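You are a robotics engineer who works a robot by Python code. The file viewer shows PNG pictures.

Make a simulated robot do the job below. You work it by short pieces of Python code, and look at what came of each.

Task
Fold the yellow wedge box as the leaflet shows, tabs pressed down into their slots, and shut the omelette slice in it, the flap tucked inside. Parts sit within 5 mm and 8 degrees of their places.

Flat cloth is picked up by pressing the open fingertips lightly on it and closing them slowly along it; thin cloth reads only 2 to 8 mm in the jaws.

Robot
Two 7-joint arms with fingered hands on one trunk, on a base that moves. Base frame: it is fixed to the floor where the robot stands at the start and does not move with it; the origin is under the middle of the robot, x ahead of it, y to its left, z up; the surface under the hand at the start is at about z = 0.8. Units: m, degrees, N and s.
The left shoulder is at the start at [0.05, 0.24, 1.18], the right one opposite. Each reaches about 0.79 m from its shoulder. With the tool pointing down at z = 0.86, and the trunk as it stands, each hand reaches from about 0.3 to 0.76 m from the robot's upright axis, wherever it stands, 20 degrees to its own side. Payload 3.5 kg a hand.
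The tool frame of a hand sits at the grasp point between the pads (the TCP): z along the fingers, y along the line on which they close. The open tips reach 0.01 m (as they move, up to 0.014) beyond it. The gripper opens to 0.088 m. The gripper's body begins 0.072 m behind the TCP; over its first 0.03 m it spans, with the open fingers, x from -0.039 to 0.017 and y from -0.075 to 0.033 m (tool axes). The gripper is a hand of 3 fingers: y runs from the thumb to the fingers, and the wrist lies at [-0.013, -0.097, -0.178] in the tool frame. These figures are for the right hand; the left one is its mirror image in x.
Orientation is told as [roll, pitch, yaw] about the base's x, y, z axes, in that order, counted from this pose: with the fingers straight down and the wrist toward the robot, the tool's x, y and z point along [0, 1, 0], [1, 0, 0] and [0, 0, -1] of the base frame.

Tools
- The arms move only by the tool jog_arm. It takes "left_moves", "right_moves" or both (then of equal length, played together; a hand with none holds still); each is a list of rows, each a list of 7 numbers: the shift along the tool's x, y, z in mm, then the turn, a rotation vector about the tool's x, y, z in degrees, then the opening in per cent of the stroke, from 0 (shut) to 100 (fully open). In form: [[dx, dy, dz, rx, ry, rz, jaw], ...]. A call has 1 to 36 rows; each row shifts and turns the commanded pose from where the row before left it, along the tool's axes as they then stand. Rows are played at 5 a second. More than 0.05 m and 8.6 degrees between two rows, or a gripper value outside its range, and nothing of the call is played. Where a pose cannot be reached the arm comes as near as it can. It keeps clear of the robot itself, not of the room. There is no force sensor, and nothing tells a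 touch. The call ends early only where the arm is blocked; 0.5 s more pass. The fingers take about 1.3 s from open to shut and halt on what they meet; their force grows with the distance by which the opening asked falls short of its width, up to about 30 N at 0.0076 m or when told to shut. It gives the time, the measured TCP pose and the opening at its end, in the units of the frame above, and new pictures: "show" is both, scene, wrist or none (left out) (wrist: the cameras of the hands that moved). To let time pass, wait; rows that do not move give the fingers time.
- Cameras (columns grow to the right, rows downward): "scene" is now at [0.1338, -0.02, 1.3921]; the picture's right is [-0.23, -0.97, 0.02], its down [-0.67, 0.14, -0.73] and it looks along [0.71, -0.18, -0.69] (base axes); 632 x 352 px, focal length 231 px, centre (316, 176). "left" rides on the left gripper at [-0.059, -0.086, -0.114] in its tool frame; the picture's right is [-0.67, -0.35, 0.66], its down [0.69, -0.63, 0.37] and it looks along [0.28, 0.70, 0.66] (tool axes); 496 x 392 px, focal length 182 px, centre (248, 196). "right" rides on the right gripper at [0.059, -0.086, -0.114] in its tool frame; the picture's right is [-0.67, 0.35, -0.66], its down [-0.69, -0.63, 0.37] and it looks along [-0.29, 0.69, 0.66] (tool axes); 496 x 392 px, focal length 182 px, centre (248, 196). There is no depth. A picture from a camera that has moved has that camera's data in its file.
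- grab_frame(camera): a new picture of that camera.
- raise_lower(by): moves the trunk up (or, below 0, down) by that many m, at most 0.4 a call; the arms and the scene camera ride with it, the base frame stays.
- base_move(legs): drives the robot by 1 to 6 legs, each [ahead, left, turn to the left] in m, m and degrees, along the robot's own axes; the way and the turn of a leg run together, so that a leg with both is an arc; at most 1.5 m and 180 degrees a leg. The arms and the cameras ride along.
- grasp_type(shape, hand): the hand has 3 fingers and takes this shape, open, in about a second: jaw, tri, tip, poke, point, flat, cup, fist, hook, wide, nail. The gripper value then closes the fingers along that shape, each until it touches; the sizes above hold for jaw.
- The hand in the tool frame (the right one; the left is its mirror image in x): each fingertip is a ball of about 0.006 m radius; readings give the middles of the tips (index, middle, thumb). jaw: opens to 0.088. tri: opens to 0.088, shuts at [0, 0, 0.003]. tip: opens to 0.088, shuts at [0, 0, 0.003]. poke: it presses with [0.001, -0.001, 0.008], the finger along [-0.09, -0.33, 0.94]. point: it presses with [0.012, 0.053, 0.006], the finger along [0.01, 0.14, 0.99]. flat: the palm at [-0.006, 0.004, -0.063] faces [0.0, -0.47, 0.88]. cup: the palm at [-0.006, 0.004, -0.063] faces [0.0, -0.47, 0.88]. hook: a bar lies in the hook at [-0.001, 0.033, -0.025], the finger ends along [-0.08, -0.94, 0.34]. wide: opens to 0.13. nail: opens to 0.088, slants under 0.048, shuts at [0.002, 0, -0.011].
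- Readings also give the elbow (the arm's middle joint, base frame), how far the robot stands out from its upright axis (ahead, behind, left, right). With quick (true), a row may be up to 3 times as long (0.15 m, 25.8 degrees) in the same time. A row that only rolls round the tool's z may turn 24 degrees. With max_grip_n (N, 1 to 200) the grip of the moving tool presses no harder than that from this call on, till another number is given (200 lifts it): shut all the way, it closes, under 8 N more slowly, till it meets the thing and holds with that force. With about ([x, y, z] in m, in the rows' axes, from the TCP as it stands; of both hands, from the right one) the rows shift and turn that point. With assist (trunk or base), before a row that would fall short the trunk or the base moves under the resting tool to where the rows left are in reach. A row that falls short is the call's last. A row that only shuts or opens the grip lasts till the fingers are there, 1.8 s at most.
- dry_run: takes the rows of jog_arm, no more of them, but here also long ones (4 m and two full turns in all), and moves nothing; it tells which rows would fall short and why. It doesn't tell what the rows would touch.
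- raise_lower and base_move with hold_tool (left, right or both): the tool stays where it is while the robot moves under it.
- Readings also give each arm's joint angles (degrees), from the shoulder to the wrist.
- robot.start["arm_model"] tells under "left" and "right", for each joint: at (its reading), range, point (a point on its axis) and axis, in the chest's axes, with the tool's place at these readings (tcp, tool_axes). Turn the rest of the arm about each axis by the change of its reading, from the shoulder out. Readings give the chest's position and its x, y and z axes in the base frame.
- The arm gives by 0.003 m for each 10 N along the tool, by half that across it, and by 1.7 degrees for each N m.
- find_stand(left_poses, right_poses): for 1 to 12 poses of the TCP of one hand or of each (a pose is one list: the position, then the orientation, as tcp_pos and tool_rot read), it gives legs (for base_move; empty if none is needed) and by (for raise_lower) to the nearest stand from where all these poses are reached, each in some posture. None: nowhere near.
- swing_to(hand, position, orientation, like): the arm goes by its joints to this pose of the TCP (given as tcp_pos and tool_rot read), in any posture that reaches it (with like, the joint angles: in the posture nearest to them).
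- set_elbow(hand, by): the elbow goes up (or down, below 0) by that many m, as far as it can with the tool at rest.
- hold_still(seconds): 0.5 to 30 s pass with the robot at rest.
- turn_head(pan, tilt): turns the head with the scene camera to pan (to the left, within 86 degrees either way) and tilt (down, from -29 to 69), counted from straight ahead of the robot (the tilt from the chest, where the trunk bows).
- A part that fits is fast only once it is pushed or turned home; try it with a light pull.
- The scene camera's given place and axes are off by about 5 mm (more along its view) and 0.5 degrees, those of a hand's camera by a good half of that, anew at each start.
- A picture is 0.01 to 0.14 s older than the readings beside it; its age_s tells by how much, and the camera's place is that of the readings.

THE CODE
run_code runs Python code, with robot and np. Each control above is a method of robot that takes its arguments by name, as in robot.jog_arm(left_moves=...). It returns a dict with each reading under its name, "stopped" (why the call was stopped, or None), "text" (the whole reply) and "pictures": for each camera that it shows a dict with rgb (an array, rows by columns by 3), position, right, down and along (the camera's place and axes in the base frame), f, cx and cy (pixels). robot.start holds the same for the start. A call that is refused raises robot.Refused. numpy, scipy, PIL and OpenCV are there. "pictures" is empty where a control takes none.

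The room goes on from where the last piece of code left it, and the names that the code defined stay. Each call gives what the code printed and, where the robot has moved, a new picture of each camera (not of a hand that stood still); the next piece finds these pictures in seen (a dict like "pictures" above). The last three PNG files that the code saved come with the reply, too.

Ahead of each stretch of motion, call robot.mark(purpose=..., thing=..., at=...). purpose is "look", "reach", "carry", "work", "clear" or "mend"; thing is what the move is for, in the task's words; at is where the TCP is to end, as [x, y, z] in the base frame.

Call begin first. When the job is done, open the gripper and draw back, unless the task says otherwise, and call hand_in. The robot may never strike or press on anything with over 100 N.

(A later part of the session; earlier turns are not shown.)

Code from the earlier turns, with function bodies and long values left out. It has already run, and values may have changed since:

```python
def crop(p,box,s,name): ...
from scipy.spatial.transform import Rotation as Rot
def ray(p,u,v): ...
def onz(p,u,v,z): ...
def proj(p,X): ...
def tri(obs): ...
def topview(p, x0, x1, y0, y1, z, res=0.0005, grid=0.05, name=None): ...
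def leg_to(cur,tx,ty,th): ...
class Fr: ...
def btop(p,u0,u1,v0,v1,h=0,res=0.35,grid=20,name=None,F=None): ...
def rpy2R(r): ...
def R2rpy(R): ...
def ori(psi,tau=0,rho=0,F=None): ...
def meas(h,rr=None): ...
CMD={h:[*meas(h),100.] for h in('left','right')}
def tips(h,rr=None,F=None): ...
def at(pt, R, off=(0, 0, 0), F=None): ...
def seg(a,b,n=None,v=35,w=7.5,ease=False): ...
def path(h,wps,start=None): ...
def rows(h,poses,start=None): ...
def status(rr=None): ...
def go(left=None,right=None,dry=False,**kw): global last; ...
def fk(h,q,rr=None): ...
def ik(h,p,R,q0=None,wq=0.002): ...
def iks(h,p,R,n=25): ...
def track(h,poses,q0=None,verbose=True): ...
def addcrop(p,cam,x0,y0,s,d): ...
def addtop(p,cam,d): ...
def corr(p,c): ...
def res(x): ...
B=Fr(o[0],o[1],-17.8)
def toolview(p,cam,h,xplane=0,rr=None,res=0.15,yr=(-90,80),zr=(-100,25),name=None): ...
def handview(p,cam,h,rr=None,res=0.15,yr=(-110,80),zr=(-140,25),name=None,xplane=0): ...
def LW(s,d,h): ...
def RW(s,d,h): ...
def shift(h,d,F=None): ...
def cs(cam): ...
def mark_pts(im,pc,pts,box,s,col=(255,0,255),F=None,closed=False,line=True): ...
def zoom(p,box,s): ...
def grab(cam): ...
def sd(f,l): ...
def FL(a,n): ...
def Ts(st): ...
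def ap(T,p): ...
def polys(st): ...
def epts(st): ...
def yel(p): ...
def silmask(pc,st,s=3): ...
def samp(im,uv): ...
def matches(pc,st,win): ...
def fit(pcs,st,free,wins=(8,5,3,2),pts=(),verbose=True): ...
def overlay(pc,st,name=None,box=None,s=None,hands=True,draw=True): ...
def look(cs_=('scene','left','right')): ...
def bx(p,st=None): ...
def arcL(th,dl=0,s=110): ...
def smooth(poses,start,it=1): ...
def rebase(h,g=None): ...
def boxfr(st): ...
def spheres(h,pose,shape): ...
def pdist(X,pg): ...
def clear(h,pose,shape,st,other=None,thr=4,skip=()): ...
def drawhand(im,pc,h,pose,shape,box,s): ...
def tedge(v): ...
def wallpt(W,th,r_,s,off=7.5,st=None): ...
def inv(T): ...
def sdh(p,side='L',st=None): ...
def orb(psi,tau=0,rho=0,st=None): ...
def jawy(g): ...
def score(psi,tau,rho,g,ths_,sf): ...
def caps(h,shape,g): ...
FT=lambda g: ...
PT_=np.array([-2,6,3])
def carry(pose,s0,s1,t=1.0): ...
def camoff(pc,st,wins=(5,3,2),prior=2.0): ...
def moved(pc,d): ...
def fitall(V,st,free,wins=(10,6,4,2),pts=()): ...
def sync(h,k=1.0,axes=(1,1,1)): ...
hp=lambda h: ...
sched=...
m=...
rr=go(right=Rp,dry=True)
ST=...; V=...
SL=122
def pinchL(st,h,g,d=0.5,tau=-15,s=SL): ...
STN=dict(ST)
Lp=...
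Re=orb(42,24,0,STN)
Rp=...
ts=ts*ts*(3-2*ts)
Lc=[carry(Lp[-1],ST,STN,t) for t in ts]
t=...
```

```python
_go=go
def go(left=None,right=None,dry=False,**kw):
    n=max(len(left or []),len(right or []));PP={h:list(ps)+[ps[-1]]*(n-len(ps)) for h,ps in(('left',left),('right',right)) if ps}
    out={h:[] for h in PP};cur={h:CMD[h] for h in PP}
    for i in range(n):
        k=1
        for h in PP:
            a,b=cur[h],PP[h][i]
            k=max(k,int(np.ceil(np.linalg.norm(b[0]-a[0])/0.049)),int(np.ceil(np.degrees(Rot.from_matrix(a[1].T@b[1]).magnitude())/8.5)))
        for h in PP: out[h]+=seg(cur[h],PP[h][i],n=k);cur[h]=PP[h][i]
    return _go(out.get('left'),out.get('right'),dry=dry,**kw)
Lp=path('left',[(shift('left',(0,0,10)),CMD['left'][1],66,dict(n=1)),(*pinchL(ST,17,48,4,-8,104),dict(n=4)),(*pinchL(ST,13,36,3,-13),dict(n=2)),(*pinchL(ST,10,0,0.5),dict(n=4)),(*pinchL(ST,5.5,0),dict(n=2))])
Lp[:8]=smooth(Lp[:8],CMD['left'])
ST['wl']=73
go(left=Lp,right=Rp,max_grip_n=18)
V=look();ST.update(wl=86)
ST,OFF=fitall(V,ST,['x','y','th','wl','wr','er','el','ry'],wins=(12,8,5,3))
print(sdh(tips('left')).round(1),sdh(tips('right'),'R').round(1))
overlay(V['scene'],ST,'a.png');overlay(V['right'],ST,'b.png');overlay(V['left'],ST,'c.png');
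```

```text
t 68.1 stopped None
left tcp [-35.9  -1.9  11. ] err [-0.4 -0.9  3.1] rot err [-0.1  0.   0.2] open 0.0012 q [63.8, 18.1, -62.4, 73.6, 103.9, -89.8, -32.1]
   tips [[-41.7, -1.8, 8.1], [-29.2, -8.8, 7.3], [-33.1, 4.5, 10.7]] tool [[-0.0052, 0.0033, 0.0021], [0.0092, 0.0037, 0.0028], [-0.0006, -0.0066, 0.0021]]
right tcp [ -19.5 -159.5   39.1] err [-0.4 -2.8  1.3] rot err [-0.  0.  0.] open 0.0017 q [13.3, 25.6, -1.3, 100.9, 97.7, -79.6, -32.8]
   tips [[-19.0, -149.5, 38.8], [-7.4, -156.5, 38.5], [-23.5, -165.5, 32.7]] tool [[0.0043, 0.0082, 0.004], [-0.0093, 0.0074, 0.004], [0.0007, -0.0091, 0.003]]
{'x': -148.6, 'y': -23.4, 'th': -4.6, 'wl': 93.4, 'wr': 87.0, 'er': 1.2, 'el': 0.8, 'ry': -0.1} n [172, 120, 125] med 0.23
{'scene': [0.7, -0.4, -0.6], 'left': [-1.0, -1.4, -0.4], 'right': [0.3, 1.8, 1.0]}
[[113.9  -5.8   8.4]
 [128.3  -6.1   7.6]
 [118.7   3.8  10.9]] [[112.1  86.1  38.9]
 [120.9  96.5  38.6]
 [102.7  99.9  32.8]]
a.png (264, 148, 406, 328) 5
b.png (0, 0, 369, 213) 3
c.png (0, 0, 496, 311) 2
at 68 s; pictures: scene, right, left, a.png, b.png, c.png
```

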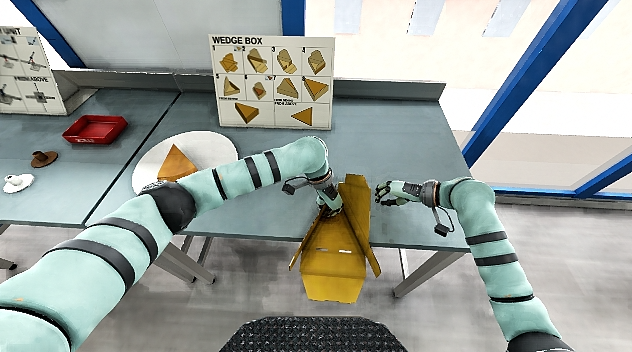

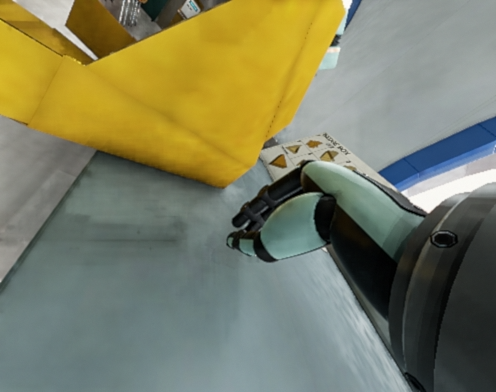

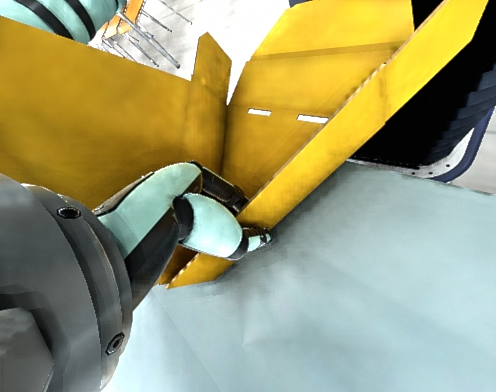

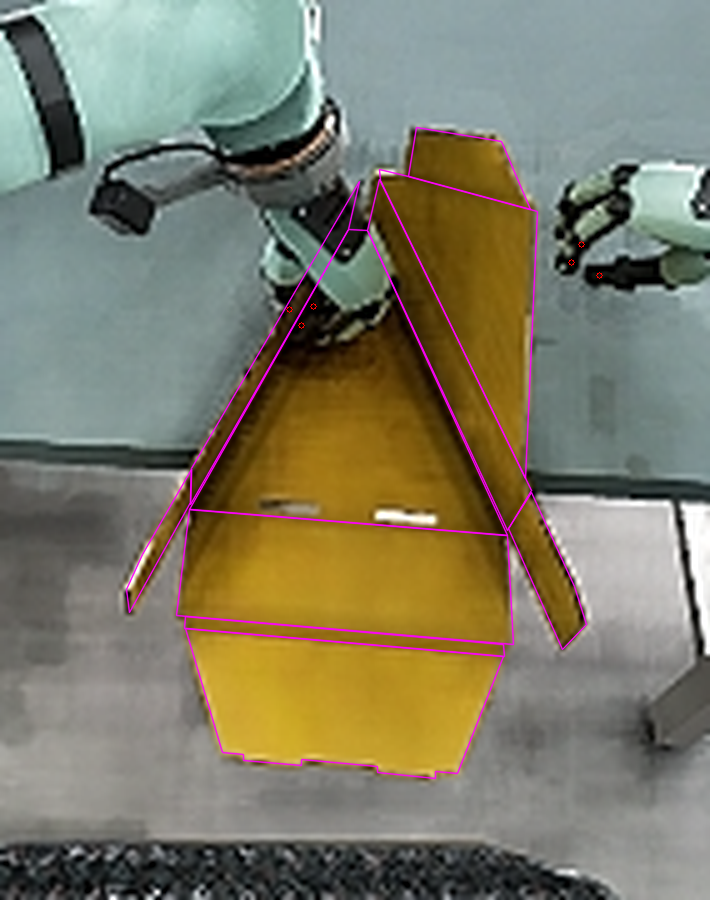

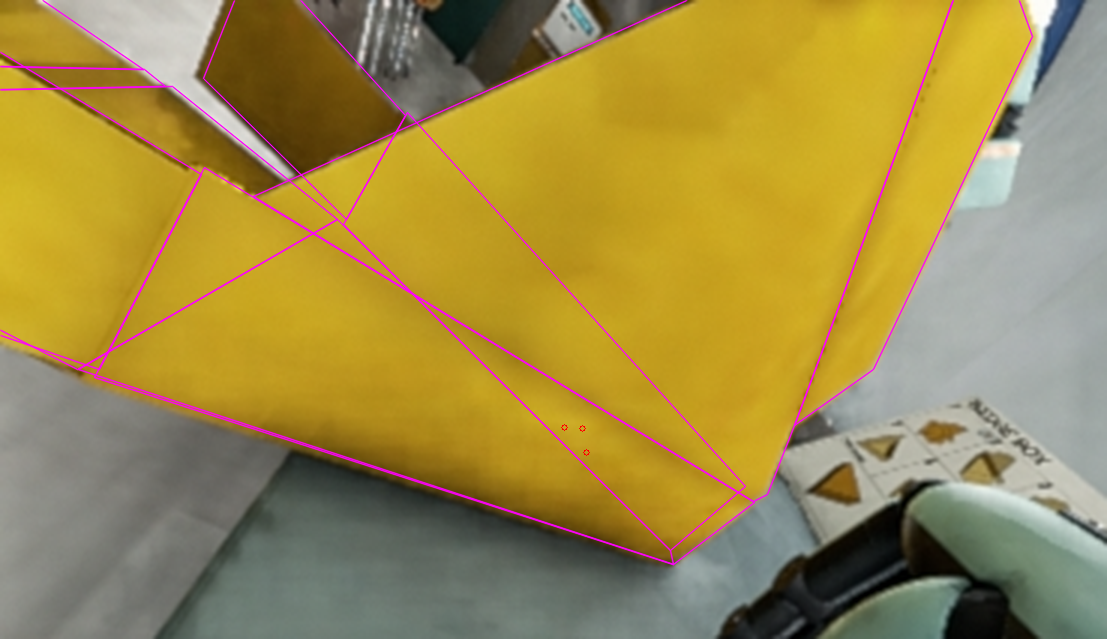

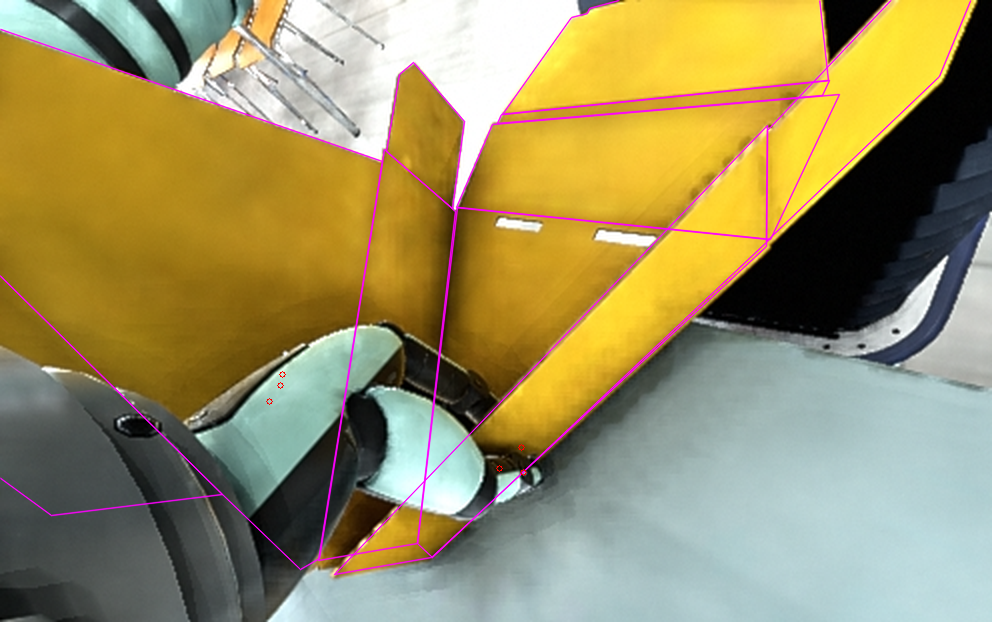

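```python
ST['ry']=0
STN=dict(ST);STN.update(x=-38,y=-25,th=20,wl=90)
def rot_about(pose,axis_world,deg,pt_tool):
    p,R,g=pose;c=p+R@np.array(pt_tool)/1000;Q=Rot.from_rotvec(np.asarray(axis_world)*np.radians(deg)).as_matrix();return [c+Q@(p-c),Q@R,g]
Lc=[]
for i,t in enumerate(ts):
    ps=carry(CMD['left'],ST,STN,t);ps=rot_about(ps,ps[1][:,0],-4.5*t,(0,0,3))
    if i<len(ts)-1: ps[0]=ps[0]+[0,0,0.002]
    Lc.append(ps)
print('tool z in box',Lc[-1][1][:,2]@B.R, CMD['left'][1][:,2]@B.R)
```

```text
tool z in box [ 0.01269559  0.18179276 -0.98325491] [ 0.12374733  0.22731893 -0.96592583]
at 68 s; pictures: none, as the robot has not moved
```

```python
robot.mark(purpose='carry',thing='yellow wedge box (back onto the table)',at=Lc[-1][0].round(4).tolist())
go(left=Lc)
V=look()
ST,OFF=fitall(V,STN,['x','y','th','wl','wr','er','el'],wins=(14,10,8,5,3))
print(sdh(tips('left')).round(1),sdh(tips('right'),'R').round(1))
overlay(V['scene'],ST,'a.png');overlay(V['right'],ST,'b.png');overlay(V['left'],ST,'c.png');
```

```text
t 70.8 stopped None
left tcp [54.8 43.2 10.5] err [-0.8  0.5  2.6] rot err [ 0.2 -0.1  0.1] open 0.0013 q [65.0, 19.2, -54.9, 56.3, 102.9, -81.2, -32.2]
   tips [[49.4, 40.7, 7.8], [63.7, 39.4, 7.1], [54.6, 50.1, 9.7]] tool [[-0.0052, 0.0033, 0.0021], [0.0092, 0.0037, 0.0028], [-0.0006, -0.0066, 0.0021]]
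right tcp [ -20.1 -159.3   38.7] err [-1.  -2.5  0.9] rot err [-0.  -0.1  0.1] open 0.0017 q [13.2, 25.6, -1.3, 100.9, 97.7, -79.6, -32.9]
   tips [[-19.6, -149.2, 38.4], [-8.0, -156.3, 38.1], [-24.0, -165.3, 32.3]] tool [[0.0043, 0.0082, 0.004], [-0.0093, 0.0074, 0.004], [0.0007, -0.0091, 0.003]]
{'x': -45.3, 'y': -16.9, 'th': 15.3, 'wl': 91.2, 'wr': 86.9, 'er': 0.8, 'el': 0.7} n [163, 116, 213] med 0.25
{'scene': [0.1, -0.5, -0.8], 'left': [0.3, -1.4, -0.6], 'right': [-0.5, 1.9, 1.4]}
[[115.3  -4.7   8.3]
 [129.7  -3.9   7.6]
 [119.2   5.3  10.2]] [[-32.9  44.7  38.9]
 [-28.1  57.5  38.6]
 [-46.3  54.5  32.8]]
a.png (271, 112, 400, 283) 5
b.png (42, 30, 376, 232) 3
c.png (0, 0, 496, 303) 2
at 71 s; pictures: scene, left, a.png, b.png, c.png
```

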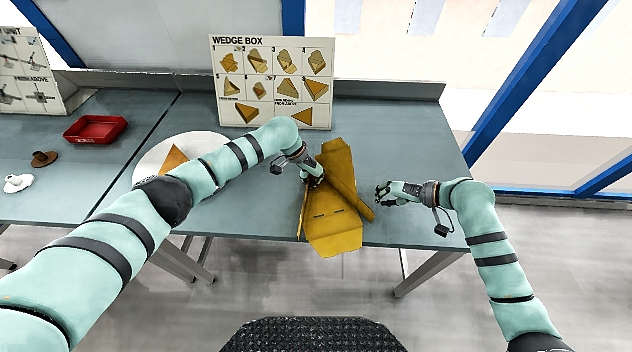

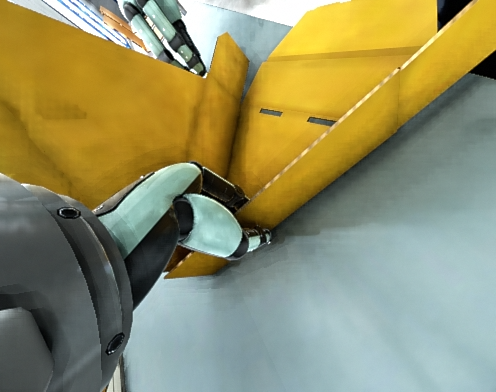

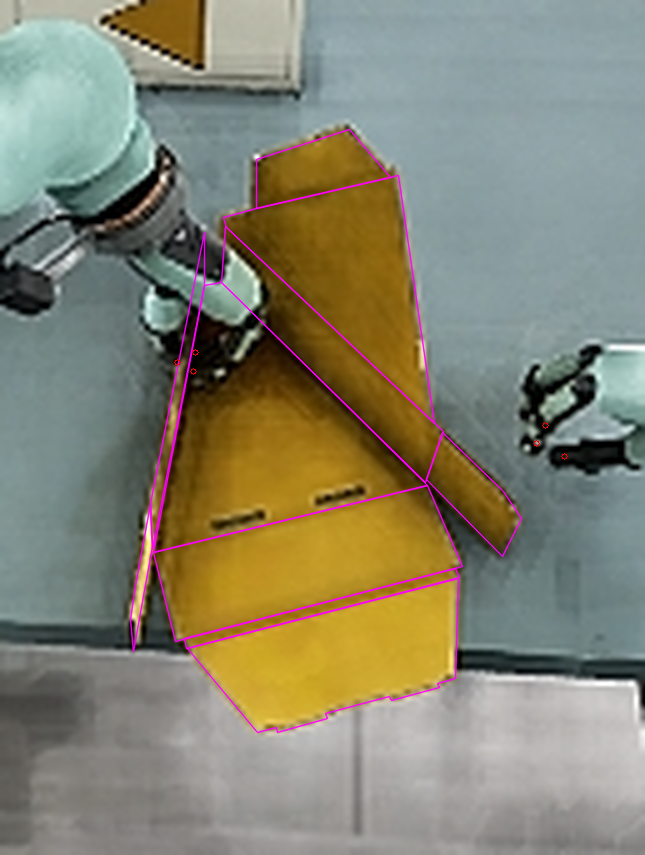

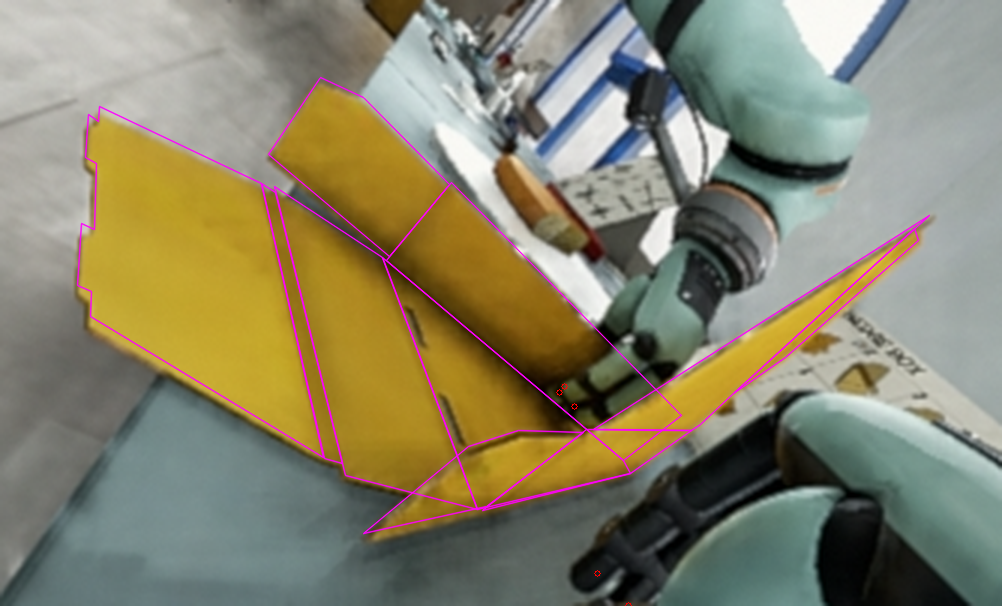

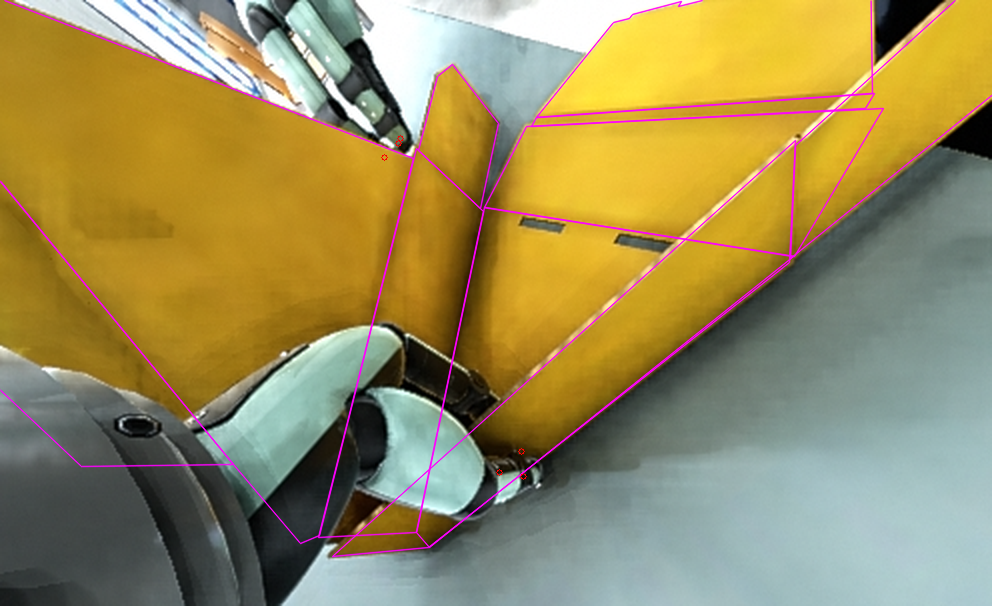

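```python
def touch(h,R,g,st,pan,pt,shape='jaw',ref=PT_,parts=('ix_tip','md_tip','th_tip','ix_mid','md_mid','th_prox'),side=-1,gap=0):
    # place hand so that ref is over panel point pt (flat coords) and the fingers just touch the panel's outer (side=-1) face
    T=Ts(st)[pan];c=ap(T,pt);n=T[:3,2]*side;pg=polys(st)[pan];off=45.
    for _ in range(30):
        ps=[at(c+n*off,R,ref),R,g];X,rr,nn=spheres(h,ps,shape);m=np.isin(nn,parts)
        d=(pdist(X[m],pg)-rr[m]-(1.6 if side<0 else 0)).min()-gap
        if d<0.1 or off<0: break
        off-=d
    return ps
Lnow=[*meas('left'),0]
Rp=[];info=[]
for ph,psi,tau,a in[(0,45,20,43),(18,45,20,43),(38,45,22,43),(58,45,24,43),(78,44,26,43),(98,43,26,43),(117,42,26,43),(134,41,26,43),(148,40,26,44),(157,40,26,44),(157,40,26,44),(135,40,26,44),(110,39,24,44),(88,38,22,44)]:
    t=dict(ST);t['er']=ph;ps=touch('right',orb(psi,tau),3,t,'er',RW(-a,35,0),gap=4 if ph==0 else 0);Rp.append(ps)
    print(ph,ap(inv(Ts(ST)['floor']),B.l(ps[0])).round(),clear('right',ps,'jaw',t,('left',Lnow,'jaw'),thr=6))
RpR=Rp;Rp=[]
print()
for ph,psi,tau,a in[(0,22,8,43),(18,22,10,43),(38,22,12,43),(58,20,15,43),(78,16,18,43),(98,12,22,43),(117,8,24,43),(134,4,26,43),(148,2,26,44),(157,0,26,44),(157,0,26,44),(135,4,26,44),(110,10,26,44),(88,16,26,44)]:
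    t=dict(ST);t['er']=100;t['el']=ph;ps=touch('right',orb(psi,tau),3,t,'el',LW(-a,35,0),gap=5 if ph==0 else 0);Rp.append(ps)
    print(ph,ap(inv(Ts(ST)['floor']),B.l(ps[0])).round(),clear('right',ps,'jaw',t,('left',Lnow,'jaw'),thr=6))
RpL=Rp
go(right=RpR+RpL,dry=True);
```

```text
0 [ -34. -121.   35.] {'ix_mid:er': 4.8}
18 [ -44. -105.   36.] {'ix_mid:er': 0.9, 'ix_tip:er': 2.1}
38 [-48. -87.  36.] {'ix_mid:er': 0.8, 'ix_tip:er': 1.5}
58 [-44. -69.  37.] {'ix_mid:er': 1.0, 'ix_tip:er': 0.8, 'md_mid:er': 2.5, 'md_tip:er': 3.1}
78 [-36. -56.  37.] {'ix_mid:er': 4.0, 'ix_tip:er': 3.2, 'md_mid:er': 1.1, 'md_tip:er': 0.8}
98 [-26. -47.  37.] {'md_mid:er': 1.3, 'md_tip:er': 0.8}
117 [-14. -41.  37.] {'md_mid:er': 1.3, 'md_tip:er': 0.8}
134 [ -2. -40.  37.] {'md_mid:er': 1.2, 'md_tip:er': 0.8}
148 [ 10. -40.  37.] {'md_mid:er': 1.1, 'md_tip:er': 0.8}
157 [ 16. -43.  37.] {'md_mid:er': 0.9, 'md_tip:er': 0.8}
157 [ 16. -43.  37.] {'md_mid:er': 0.9, 'md_tip:er': 0.8}
135 [ -0. -39.  37.] {'md_mid:er': 1.2, 'md_tip:er': 0.8}
110 [-19. -42.  38.] {'md_mid:er': 0.9, 'md_tip:er': 0.8}
88 [-32. -50.  38.] {'ix_mid:er': 4.7, 'ix_tip:er': 4.8, 'md_mid:er': 0.8, 'md_tip:er': 1.5}

0 [-33. 123.  38.] {'th_prox:el': 5.9}
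18 [-46.  98.  37.] {'md_mid:el': 3.6, 'md_tip:el': 2.8, 'th_prox:el': 0.9, 'th_tip:el': 1.1}
38 [-50.  83.  36.] {'md_mid:el': 0.8, 'md_tip:el': 1.2}
58 [-49.  68.  36.] {'md_mid:el': 0.8, 'md_tip:el': 1.9}
78 [-42.  54.  35.] {'md_mid:el': 0.8, 'md_tip:el': 2.0}
98 [-28.  42.  35.] {'md_mid:el': 0.9, 'md_tip:el': 1.3}
117 [-12.  37.  34.] {'ix_mid:el': 1.8, 'ix_tip:el': 2.0, 'md_mid:el': 1.1, 'md_tip:el': 0.8}
134 [ 0. 37. 34.] {'ix_mid:el': 1.0, 'ix_tip:el': 0.8, 'md_mid:el': 5.1, 'md_tip:el': 4.6}
148 [10. 38. 34.] {'ix_mid:el': 0.8, 'ix_tip:el': 0.8}
157 [16. 40. 34.] {'ix_mid:el': 0.8, 'ix_tip:el': 1.0}
157 [16. 40. 34.] {'ix_mid:el': 0.8, 'ix_tip:el': 1.0}
135 [ 1. 36. 34.] {'ix_mid:el': 1.0, 'ix_tip:el': 0.8, 'md_mid:el': 5.4, 'md_tip:el': 4.9}
110 [-18.  37.  34.] {'ix_mid:el': 4.5, 'ix_tip:el': 4.2, 'md_mid:el': 1.8, 'md_tip:el': 0.8}
88 [-36.  46.  34.] {'md_mid:el': 1.5, 'md_tip:el': 0.9}
31 rows; every row is in reach
right fingertips at the last pose, as now bent (base frame): [[0.406, -0.33, 0.834], [0.408, -0.344, 0.834], [0.392, -0.338, 0.828]]
at 71 s; pictures: scene
```

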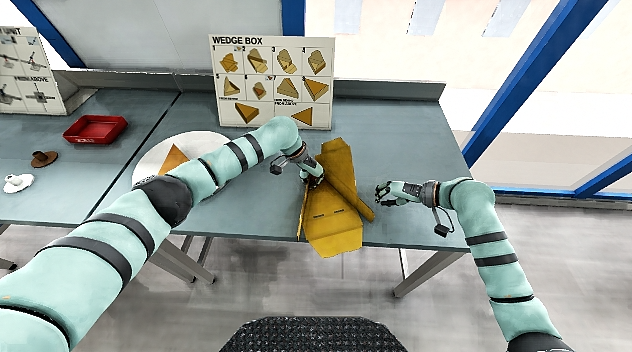

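```python
robot.mark(purpose='work',thing='right ear of the box',at=RpR[9][0].round(4).tolist())
pre=seg(CMD['right'],RpR[0],n=2)[:1]
go(left=[[shift('left',(0,0,-1.5)),CMD['left'][1],0]],right=pre+RpR,max_grip_n=26)
V=look();ST['er']=100
ST,OFF=fitall(V,ST,['x','y','th','wl','wr','er','el'],wins=(14,10,8,5,3))
overlay(V['scene'],ST,'a.png');overlay(V['right'],ST,'b.png');overlay(V['left'],ST,'c.png',box=(150,0,450,200));
```

```text
t 74.7 stopped None
left tcp [55.4 42.4 11.2] err [-0.2 -0.3  4.8] rot err [ 0.1 -0.3 -0.4] open 0.001 q [65.0, 19.2, -54.8, 56.0, 103.0, -81.3, -32.7]
   tips [[52.7, 42.5, 9.9], [63.8, 36.9, 8.0], [58.1, 49.6, 10.9]] tool [[-0.0027, 0.0004, 0.0012], [0.0088, 0.0054, 0.0023], [0.0021, -0.0072, 0.0017]]
right tcp [-64.3 -73.   38.6] err [-0.9  0.4  1.3] rot err [0.1 0.1 0.1] open 0.0018 q [5.9, 17.5, -12.3, 117.1, 69.3, -71.8, -14.1]
   tips [[-64.5, -62.0, 37.7], [-51.9, -71.8, 37.6], [-68.0, -78.1, 33.0]] tool [[0.0067, 0.0077, 0.0041], [-0.0093, 0.0074, 0.004], [-0.0001, -0.0079, 0.0028]]
{'x': -58.5, 'y': 28.6, 'th': -7.4, 'wl': 96.2, 'wr': 89.4, 'er': 100.0, 'el': 3.4} n [155, 44, 128] med 0.42
{'scene': [-0.0, 0.1, 0.7], 'left': [-0.3, -1.2, -1.6], 'right': [0.3, 1.1, 0.9]}
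a.png (247, 122, 369, 287) 5
b.png (40, 61, 417, 256) 3
c.png (150, 0, 450, 200) 3
at 75 s; pictures: scene, right, a.png, b.png, c.png
```

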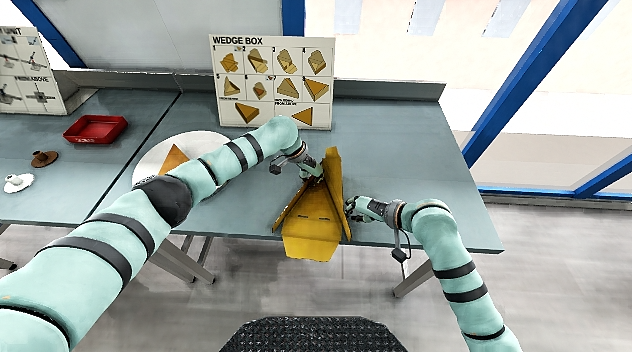

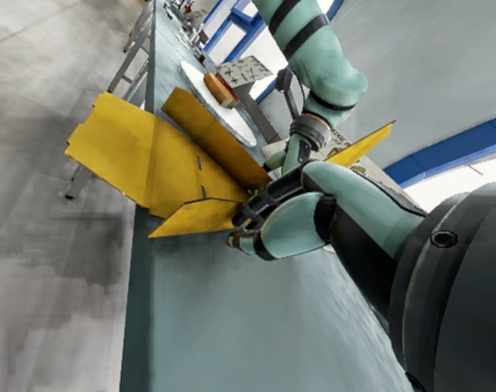

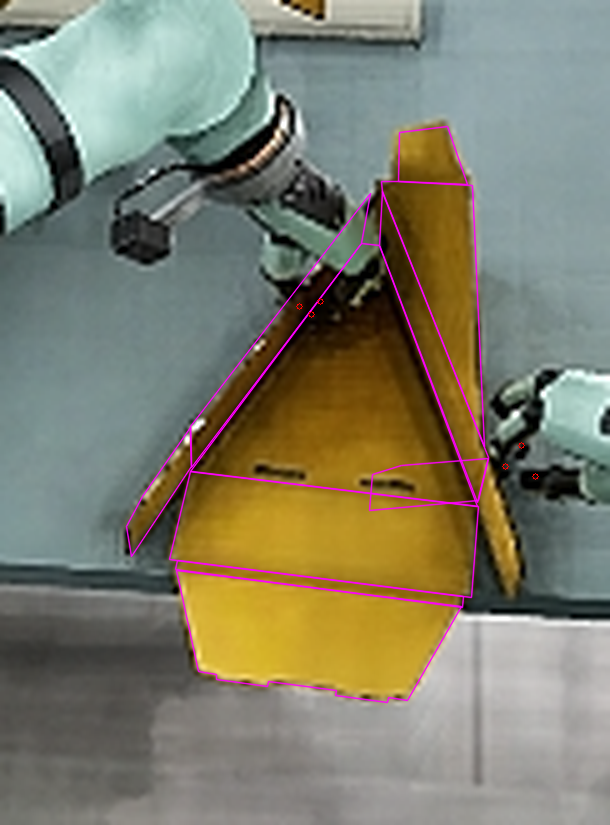

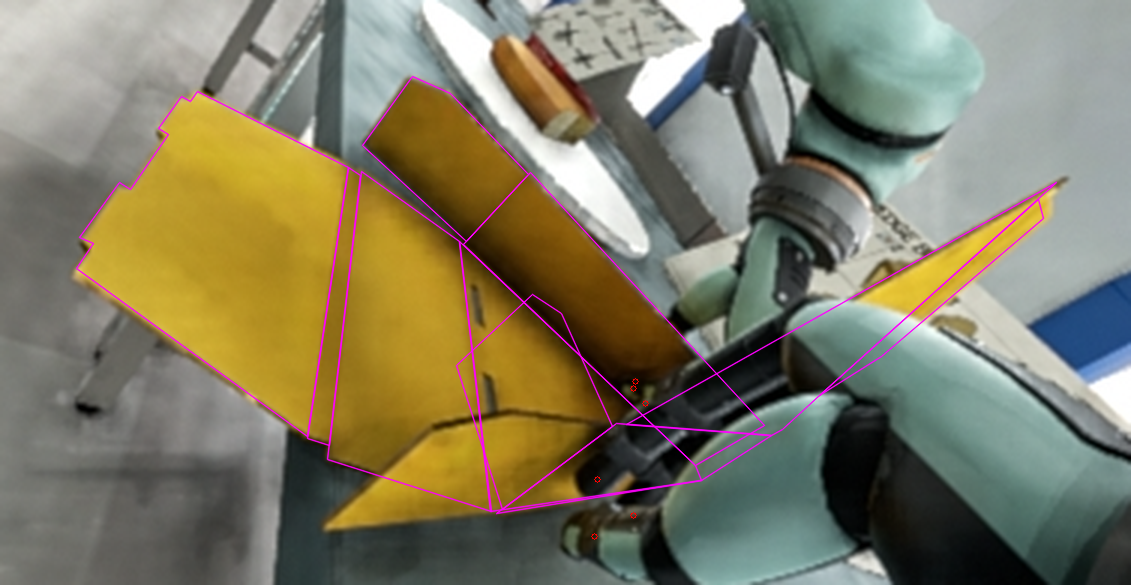

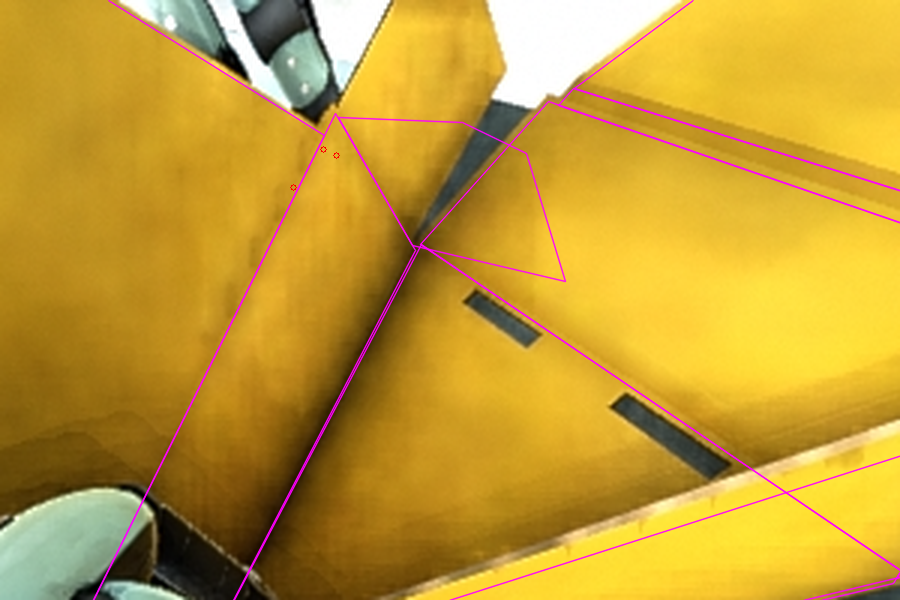

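```python
ST.update(er=5,wr=88,wl=92,el=1)
STN=dict(ST);STN.update(x=-42,y=-22,th=17,wl=86,wr=87)
def holdin(st,u,v,g,psi=-94,h=7.5,rho=0,tau=1):
    R=orb(psi,tau,rho,st);return [at(bx((u,v,h),st),R,(0,0,2.3)),R,g]
for u,v,g,psi in[(76,4,56,-92),(76,5,52,-95),(80,5,48,-95),(72,4,60,-95),(72,5,60,-100)]:
    print(u,v,g,psi,clear('left',holdin(STN,u,v,g,psi),'jaw',STN,thr=6,skip=[(a,b) for a in('ix_tip','md_tip','th_tip') for b in('floor','table')]))
HL=holdin(STN,76,5,54,-96)
def best(pan,W,ph,prev,st,psis,hh=17,lam=0.06):
    t=dict(st);t[pan]=ph;out=[]
    for psi in psis:
        for tau in(20,28,36,44):
            for rho in(-20,-10,0,10,20):
                R=orb(psi,tau,rho,st);ps=touch('right',R,3,t,pan,W(-45,hh,0),parts=('ix_tip','md_tip','th_tip'))
                c=clear('right',ps,'jaw',t,('left',HL,'jaw'),thr=14);sc=0;lead=9
                for k,v in c.items():
                    a,b=k.split(':')
                    if b==pan:
                        if a.endswith('tip'): continue
                        lead=min(lead,v)
                    elif a.endswith('tip'): sc+=max(0,2-v)
                    else: sc+=max(0,8-v)
                sc+=max(0,4.5-lead)*1.5+lam*np.linalg.norm(np.array([psi,tau,rho])-prev)
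                out.append((round(sc,1),psi,tau,rho,lead))
    out.sort();return out[:4]
for ph,psis in[(10,(45,60,75)),(45,(40,55,70)),(90,(20,35,50)),(125,(5,20,35)),(157,(-5,10,25,40))]:
    print('er',ph,best('er',RW,ph,np.array([45,36,0]),STN,psis))
t=dict(STN);t['er']=100
for ph,psis in[(10,(-20,0,20)),(45,(-20,0,20)),(90,(-20,0,20)),(125,(-10,5,20)),(157,(0,15,30))]:
    print('el',ph,best('el',LW,ph,np.array([10,36,0]),t,psis))
```

```text
76 4 56 -92 {'md_mid:lid': 4.5, 'md_mid:wr': 3.6, 'md_prox:lid': 3.5, 'md_prox:wr': 2.6, 'th_base:wl': 5.8, 'th_prox:wl': 1.0, 'th_tip:wl': 3.5}
76 5 52 -95 {'md_mid:wr': 5.3, 'md_prox:lid': 5.3, 'md_prox:wr': 4.3, 'th_base:wl': 5.1, 'th_prox:wl': 0.8, 'th_tip:wl': 3.3}
80 5 48 -95 {'md_mid:lid': 5.4, 'md_mid:wr': 4.2, 'md_prox:lid': 4.4, 'md_prox:wr': 3.2, 'th_base:wl': 4.5, 'th_prox:wl': 0.6, 'th_tip:wl': 3.1}
72 4 60 -95 {'md_mid:lid': 5.9, 'md_mid:wr': 5.2, 'md_prox:lid': 4.9, 'md_prox:wr': 4.2, 'th_base:wl': 5.9, 'th_prox:wl': 0.6, 'th_tip:wl': 3.1}
72 5 60 -100 {'md_prox:wr': 6.0, 'th_base:wl': 4.5, 'th_prox:wl': -1.2, 'th_tip:wl': 1.3}
er 10 [(np.float64(1.2), 45, 36, 20, 5.4), (np.float64(1.4), 45, 44, 10, 4.5), (np.float64(1.5), 60, 36, 20, 5.2), (np.float64(1.7), 60, 44, 10, 5.3)]
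er 45 [(np.float64(1.3), 40, 44, 10, 5.9), (np.float64(1.4), 40, 36, 20, 4.4), (np.float64(1.4), 40, 44, 0, 4.6), (np.float64(1.4), 55, 44, 10, 5.9)]
er 90 [(np.float64(0.6), 50, 44, 0, 5.4), (np.float64(0.7), 50, 36, -10, 4.6), (np.float64(0.8), 35, 44, 0, 6.0), (np.float64(1.0), 35, 44, 10, 5.3)]
er 125 [(np.float64(0.8), 35, 36, -10, 4.9), (np.float64(0.8), 35, 44, 0, 4.6), (np.float64(1.2), 35, 44, -10, 6.4), (np.float64(1.3), 35, 36, -20, 6.6)]
er 157 [(np.float64(1.2), 40, 36, -20, 6.1), (np.float64(1.3), 40, 28, -20, 5.9), (np.float64(1.5), 25, 36, -10, 4.4), (np.float64(1.6), 40, 20, -20, 5.7)]
el 10 [(np.float64(2.2), -20, 44, -20, 4.6), (np.float64(2.5), -20, 36, -20, 4.3), (np.float64(2.5), 0, 20, -20, 3.9), (np.float64(3.0), -20, 28, -20, 4.0)]
el 45 [(np.float64(1.3), 0, 36, -20, 5.2), (np.float64(1.5), 20, 36, -20, 4.4), (np.float64(1.6), 0, 28, -20, 4.4), (np.float64(1.7), 20, 28, -20, 4.3)]
el 90 [(np.float64(0.8), 0, 36, -10, 4.5), (np.float64(0.8), 0, 44, 0, 5.6), (np.float64(0.8), 20, 36, -10, 4.5), (np.float64(0.9), 20, 44, 0, 4.4)]
el 125 [(np.float64(0.6), 5, 44, 0, 6.7), (np.float64(0.6), 20, 36, 0, 4.5), (np.float64(0.8), 5, 36, 10, 4.4), (np.float64(0.8), 5, 44, -10, 6.2)]
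el 157 [(np.float64(0.7), 15, 36, 10, 5.6), (np.float64(0.7), 15, 44, 0, 6.3), (np.float64(0.8), 0, 36, 10, 5.5), (np.float64(0.8), 0, 44, 0, 5.3)]
at 75 s; pictures: none, as the robot has not moved
```

```python
Re=orb(55,40,14,STN)
Rp=smooth(path('right',[(shift('right',(0,-45,0)),orb(44,27,4,STN),3,dict(n=2)),(at(bx(RW(-45,36,24),STN),Re,PT_),Re,3,dict(n=4))]),CMD['right'])
Lp=[list(CMD['left'])]*2+path('left',[(shift('left',(0,0,5.5)),CMD['left'][1],0,dict(n=3))])
Lp+=[Lp[-1]]*2
robot.mark(purpose='mend',thing='yellow wedge box (turn it back)',at=Lp[-1][0].round(4).tolist())
go(left=Lp,right=Rp)
V=look()
best_=None
for th in(-5,5,12,18):
    t=dict(ST);c=bx(LW(120,0,0),ST);t['th']=th;c2=bx(LW(120,0,0),t);t['x']+=c[0]-c2[0];t['y']+=c[1]-c2[1]
    n=sum(len(matches(pc,t,4)) for pc in V.values());print(th,n)
    if best_ is None or n>best_[0]: best_=(n,t)
ST,OFF=fitall(V,best_[1],['x','y','th','wl','wr','er','el'],wins=(14,10,8,5,3))
print(sdh(tips('left')).round(1))
overlay(V['scene'],ST,'a.png');overlay(V['right'],ST,'b.png');
```

```text
t 77.2 stopped None
left tcp [54.9 43.  13.4] err [-0.7  0.3  1.5] rot err [ 0.2  0.2 -0.1] open 0.0 q [65.0, 19.5, -54.8, 56.9, 103.1, -81.6, -31.6]
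   tips [[50.9, 39.2, 10.2], [64.8, 38.8, 10.6], [53.7, 47.5, 13.0]] tool [[-0.0037, 0.0046, 0.0024], [0.0102, 0.004, 0.0021], [-0.0015, -0.0042, 0.0012]]
right tcp [ -31.7 -161.4   23.6] err [-1.1 -0.7  1.4] rot err [ 0.1  0.  -0. ] open 0.0017 q [21.3, 29.5, -5.9, 73.4, 137.9, -95.7, -51.2]
   tips [[-36.6, -152.0, 26.8], [-21.1, -154.7, 23.7], [-33.6, -165.2, 16.4]] tool [[0.0067, 0.0077, 0.0041], [-0.0093, 0.0074, 0.004], [-0.0001, -0.0079, 0.0028]]
-5 34
5 63
12 132
18 231
{'x': -34.8, 'y': -30.0, 'th': 23.4, 'wl': 90.9, 'wr': 87.2, 'er': 3.7, 'el': 1.7} n [223, 125, 87] med 0.4
{'scene': [0.7, -0.3, -1.5], 'left': [-0.4, -2.6, -0.3], 'right': [-0.4, 3.0, 1.7]}
[[115.5  -5.9  10.7]
 [129.4  -6.4  11.1]
 [118.3   2.4  13.5]]
a.png (282, 109, 403, 280) 5
b.png (100, 104, 363, 257) 4
at 77 s; pictures: scene, right, a.png, b.png
```

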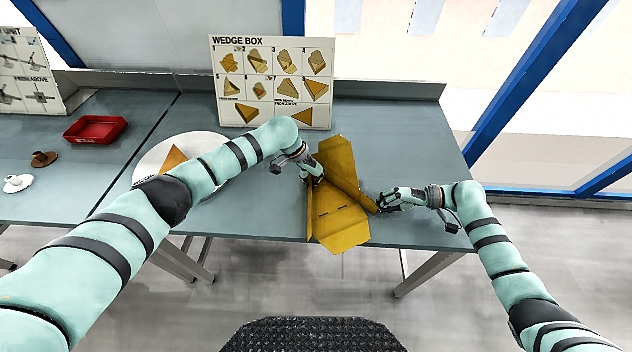

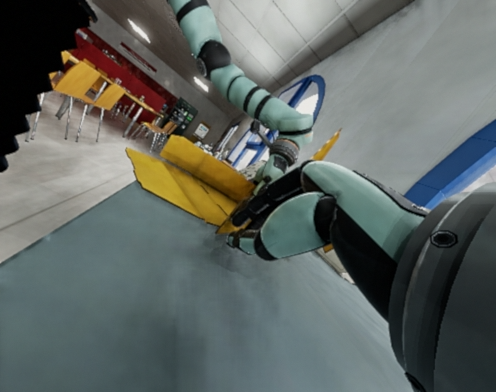

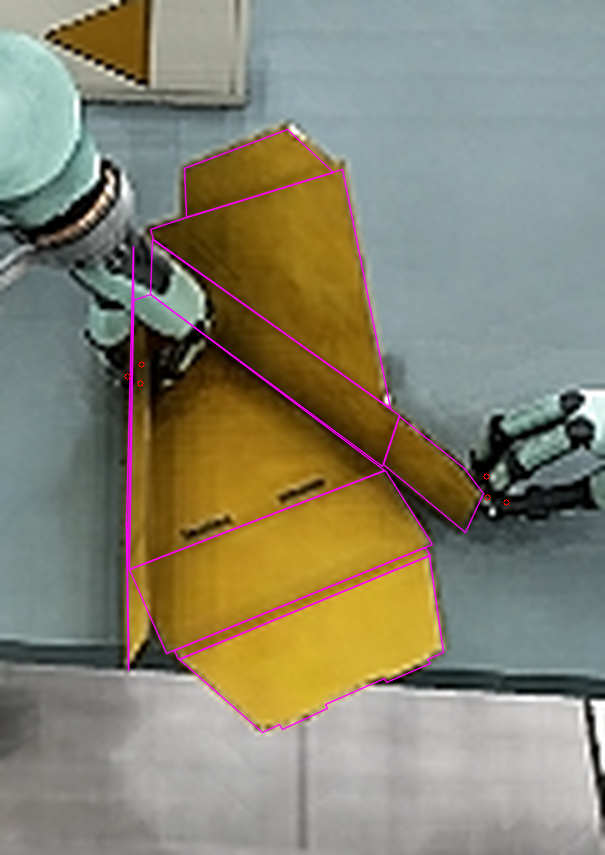

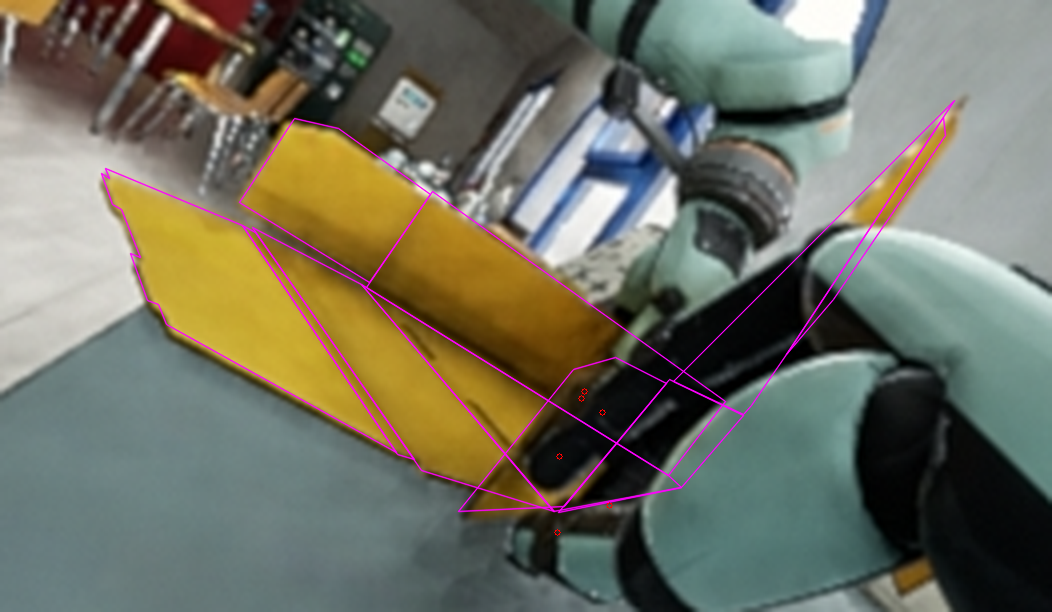

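```python
ST['wl']=88
def offL(pose,d): return [pose[0]+B.R@Ts(ST)['floor'][:3,:3]@np.array(d,float)/1000,pose[1],pose[2]]
HL=holdin(ST,74,3,55,-93,h=3.5)
Lp=path('left',[(*pinchL(ST,14,24,2,-9),dict(n=2)),(*pinchL(ST,45,30,2,-5,114),dict(n=2)),(*pinchL(ST,70,40,-6,-2,104),dict(n=1)),(*holdin(ST,80,10,50,-98,h=74),dict(n=2)),(*holdin(ST,74,2,52,-93,h=58),dict(n=1)),(*holdin(ST,74,2.5,54,-93,h=18),dict(n=3)),(*holdin(ST,74,3,55,-93,h=8),dict(n=1)),(*HL,dict(n=2))])
for i,a in enumerate(Lp): print(i,clear('left',a,'jaw',ST,thr=4))
```

```text
0 {'ix_tip:floor': 3.2, 'md_tip:floor': 2.8, 'th_prox:wl': 3.9, 'th_tip:wl': 3.8}
1 {}
2 {}
3 {}
4 {}
5 {}
6 {}
7 {}
8 {'md_prox:lid': 3.8}
9 {'md_prox:lid': 3.2, 'th_prox:wl': 3.9}
10 {'md_mid:lid': 3.7, 'md_prox:lid': 2.7, 'md_prox:wr': 3.9, 'th_prox:wl': 3.0}
11 {'ix_tip:floor': 1.2, 'ix_tip:table': 3.0, 'md_mid:wr': 3.5, 'md_prox:lid': 3.3, 'md_prox:wr': 2.5, 'md_tip:floor': 0.7, 'md_tip:table': 2.5, 'th_prox:wl': 1.9, 'th_tip:floor': 0.6, 'th_tip:table': 2.4}
12 {'ix_tip:floor': -1.0, 'ix_tip:table': 0.8, 'md_mid:wr': 3.4, 'md_prox:wr': 2.4, 'md_tip:floor': -1.5, 'md_tip:table': 0.3, 'th_prox:wl': 1.8, 'th_tip:floor': -1.7, 'th_tip:table': 0.1}
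13 {'ix_tip:floor': -3.3, 'ix_tip:table': -1.5, 'md_mid:wr': 3.3, 'md_prox:wr': 2.3, 'md_tip:floor': -3.8, 'md_tip:table': -2.0, 'th_base:wl': 3.1, 'th_prox:wl': 1.7, 'th_tip:floor': -3.9, 'th_tip:table': -2.1}
at 77 s; pictures: none, as the robot has not moved
```

```python
robot.mark(purpose='reach',thing='box floor (to hold it down)',at=HL[0].round(4).tolist())
go(left=Lp)
V=look();ST['wl']=86
ST,OFF=fitall(V,ST,['x','y','th','wl','wr','er','el'],wins=(10,8,5,3))
print(ap(inv(Ts(ST)['floor']),tips('left')).round(1))
overlay(V['scene'],ST,'a.png');overlay(V['left'],ST,'b.png');
```

```text
t 80.4 stopped None
left tcp [32.4  1.6 12.1] err [ 0.5 -0.5  6.8] rot err [ 0.3  0.  -0.1] open 0.0474 q [56.0, 23.4, -54.8, 75.6, 81.8, -61.6, -3.1]
   tips [[38.2, -27.5, 9.0], [51.3, -23.1, 8.5], [22.4, 30.5, 9.3]] tool [[-0.0047, 0.0293, 0.0035], [0.0091, 0.0297, 0.004], [0.0006, -0.0306, 0.0024]]
right tcp [ -32.3 -161.2   23.6] err [-1.7 -0.5  1.4] rot err [ 0.1  0.  -0. ] open 0.0016 q [21.5, 29.4, -6.0, 72.9, 137.9, -95.8, -51.3]
   tips [[-36.1, -152.8, 27.3], [-21.7, -154.6, 23.7], [-34.2, -165.1, 16.4]] tool [[0.0056, 0.0076, 0.003], [-0.0093, 0.0074, 0.004], [-0.0001, -0.0079, 0.0028]]
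{'x': -32.4, 'y': -30.1, 'th': 23.9, 'wl': 86.5, 'wr': 82.9, 'er': 4.6, 'el': 1.1} n [167, 141, 89] med 0.34
{'scene': [0.0, -0.7, -0.1], 'left': [0.1, -0.6, -0.1], 'right': [-0.1, 1.4, 0.2]}
[[ 65.6 -26.2   9.5]
 [ 79.3 -27.4   9. ]
 [ 74.6  33.3   9.8]]
a.png (280, 106, 403, 278) 5
b.png (0, 7, 496, 335) 2
at 80 s; pictures: scene, left, a.png, b.png
```

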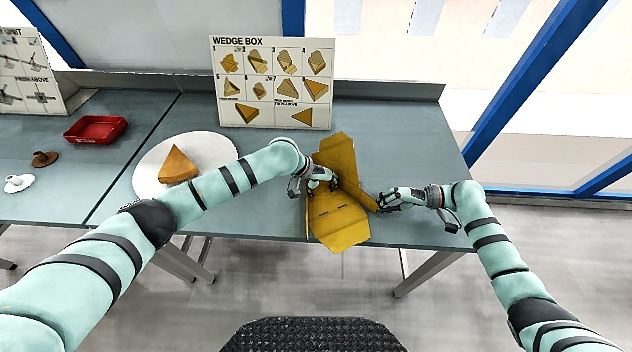

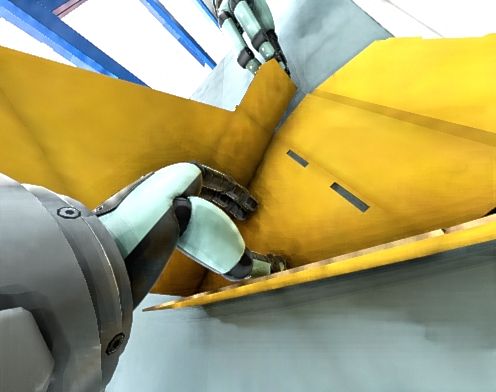

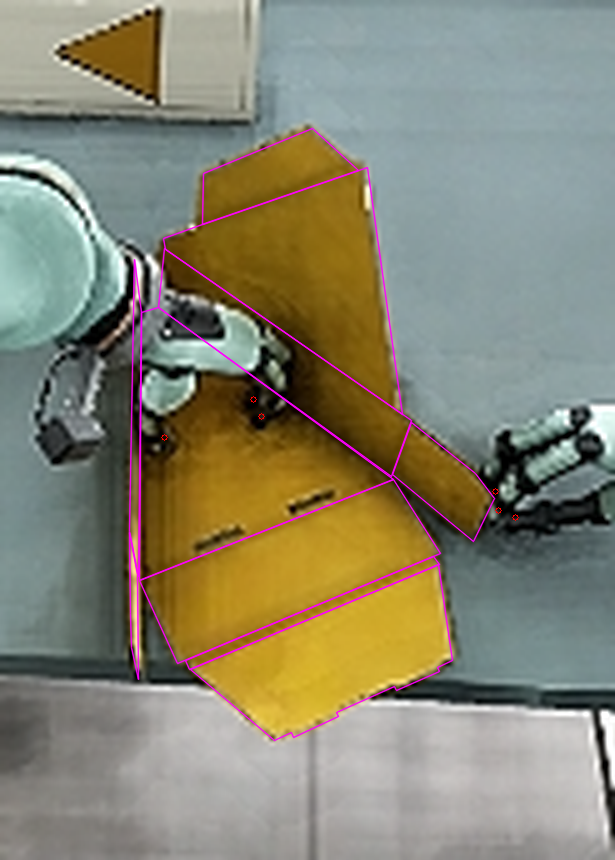

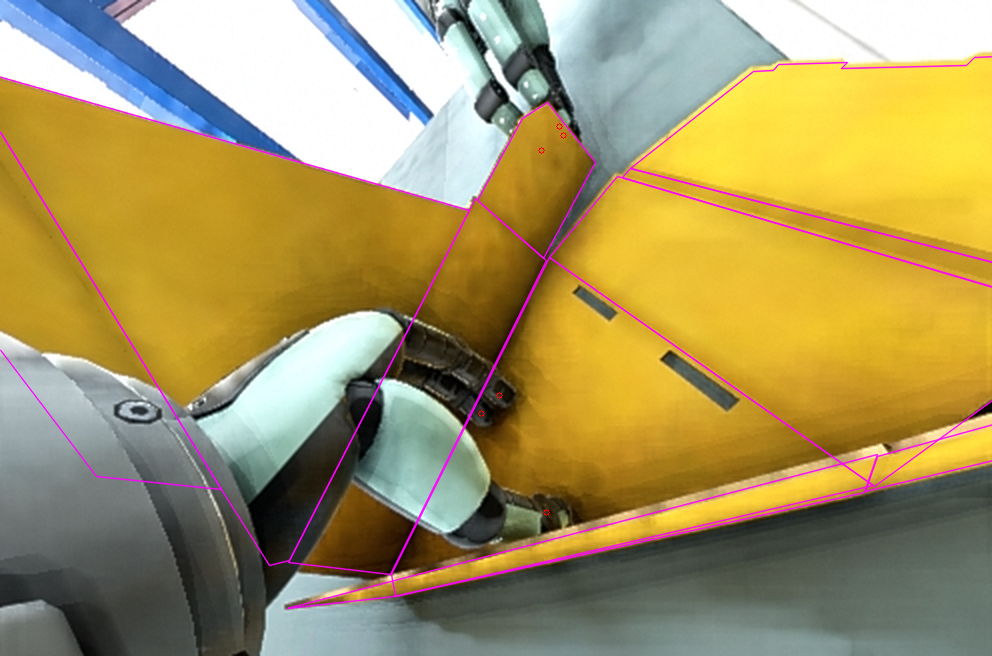

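```python
def earpose(pan,ph,st,gap=0,hh=17,a=45):
    K=[0,10,45,90,125,157,170]
    if pan=='er': o=[np.interp(ph,K,v) for v in([50,50,46,41,36,32,32],[40,40,42,42,38,36,36],[14,14,6,-3,-11,-16,-16])];W=RW
    else: o=[np.interp(ph,K,v) for v in([0,0,2,6,10,14,14],[25,25,34,38,40,38,38],[-22,-22,-20,-10,0,10,10])];W=LW
    t=dict(st);t[pan]=ph
    return touch('right',orb(*o,st=st),3,t,pan,W(-a,hh,0),parts=('ix_tip','md_tip','th_tip'),gap=gap),t
Lnow=[*meas('left'),55]
Rp=[]
for ph in(4,18,34,50,65):
    ps,t=earpose('er',ph,ST,gap=2 if ph<5 else 0);Rp.append(ps);print(ph,clear('right',ps,'jaw',t,('left',Lnow,'jaw'),thr=4))
robot.mark(purpose='work',thing='right ear of the box',at=earpose('er',157,ST)[0][0].round(4).tolist())
go(right=Rp)
V=look(('left','scene'));t=dict(ST);t['er']=60
ST=fit(list(V.values()),t,['x','y','th','wr','er'],wins=(8,5,3))
overlay(V['scene'],ST,'a.png');overlay(V['left'],ST,'b.png',box=(150,0,450,220));
```

```text
4 {'ix_tip:er': 2.8, 'th_tip:table': 1.4}
18 {'ix_mid:er': 3.3, 'ix_tip:er': 0.8, 'th_tip:table': 3.0}
34 {'ix_mid:er': 3.4, 'ix_tip:er': 0.8}
50 {'ix_mid:er': 3.9, 'ix_tip:er': 0.8, 'md_tip:er': 4.0, 'th_tip:back': 3.8}
65 {'ix_tip:er': 0.8, 'md_tip:er': 1.2}
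t 82.5 stopped None
left tcp [32.7  1.4 12.1] err [ 0.8 -0.8  6.8] rot err [ 0.4  0.  -0.2] open 0.0485 q [56.1, 23.3, -54.9, 75.5, 81.9, -61.7, -3.1]
   tips [[38.4, -27.7, 8.9], [51.5, -23.3, 8.4], [22.7, 30.3, 9.4]] tool [[-0.0047, 0.0293, 0.0035], [0.0091, 0.0297, 0.004], [0.0006, -0.0306, 0.0024]]
right tcp [ -44.7 -104.6   19.4] err [ 1.1 -0.5  0.2] rot err [ 0.1 -0.  -0. ] open 0.0022 q [9.4, 19.3, -3.2, 92.2, 116.4, -75.6, -57.4]
   tips [[-47.1, -95.5, 22.4], [-34.7, -100.8, 21.6], [-46.2, -108.3, 12.0]] tool [[0.0056, 0.0076, 0.003], [-0.0079, 0.0069, 0.003], [-0.0001, -0.0079, 0.0028]]
{'x': -32.7, 'y': -29.3, 'th': 23.9, 'wr': 82.2, 'er': 68.4} n [124, 161] med 0.26
a.png (280, 106, 395, 279) 5
b.png (150, 0, 450, 220) 3
at 83 s; pictures: scene, right, a.png, b.png
```

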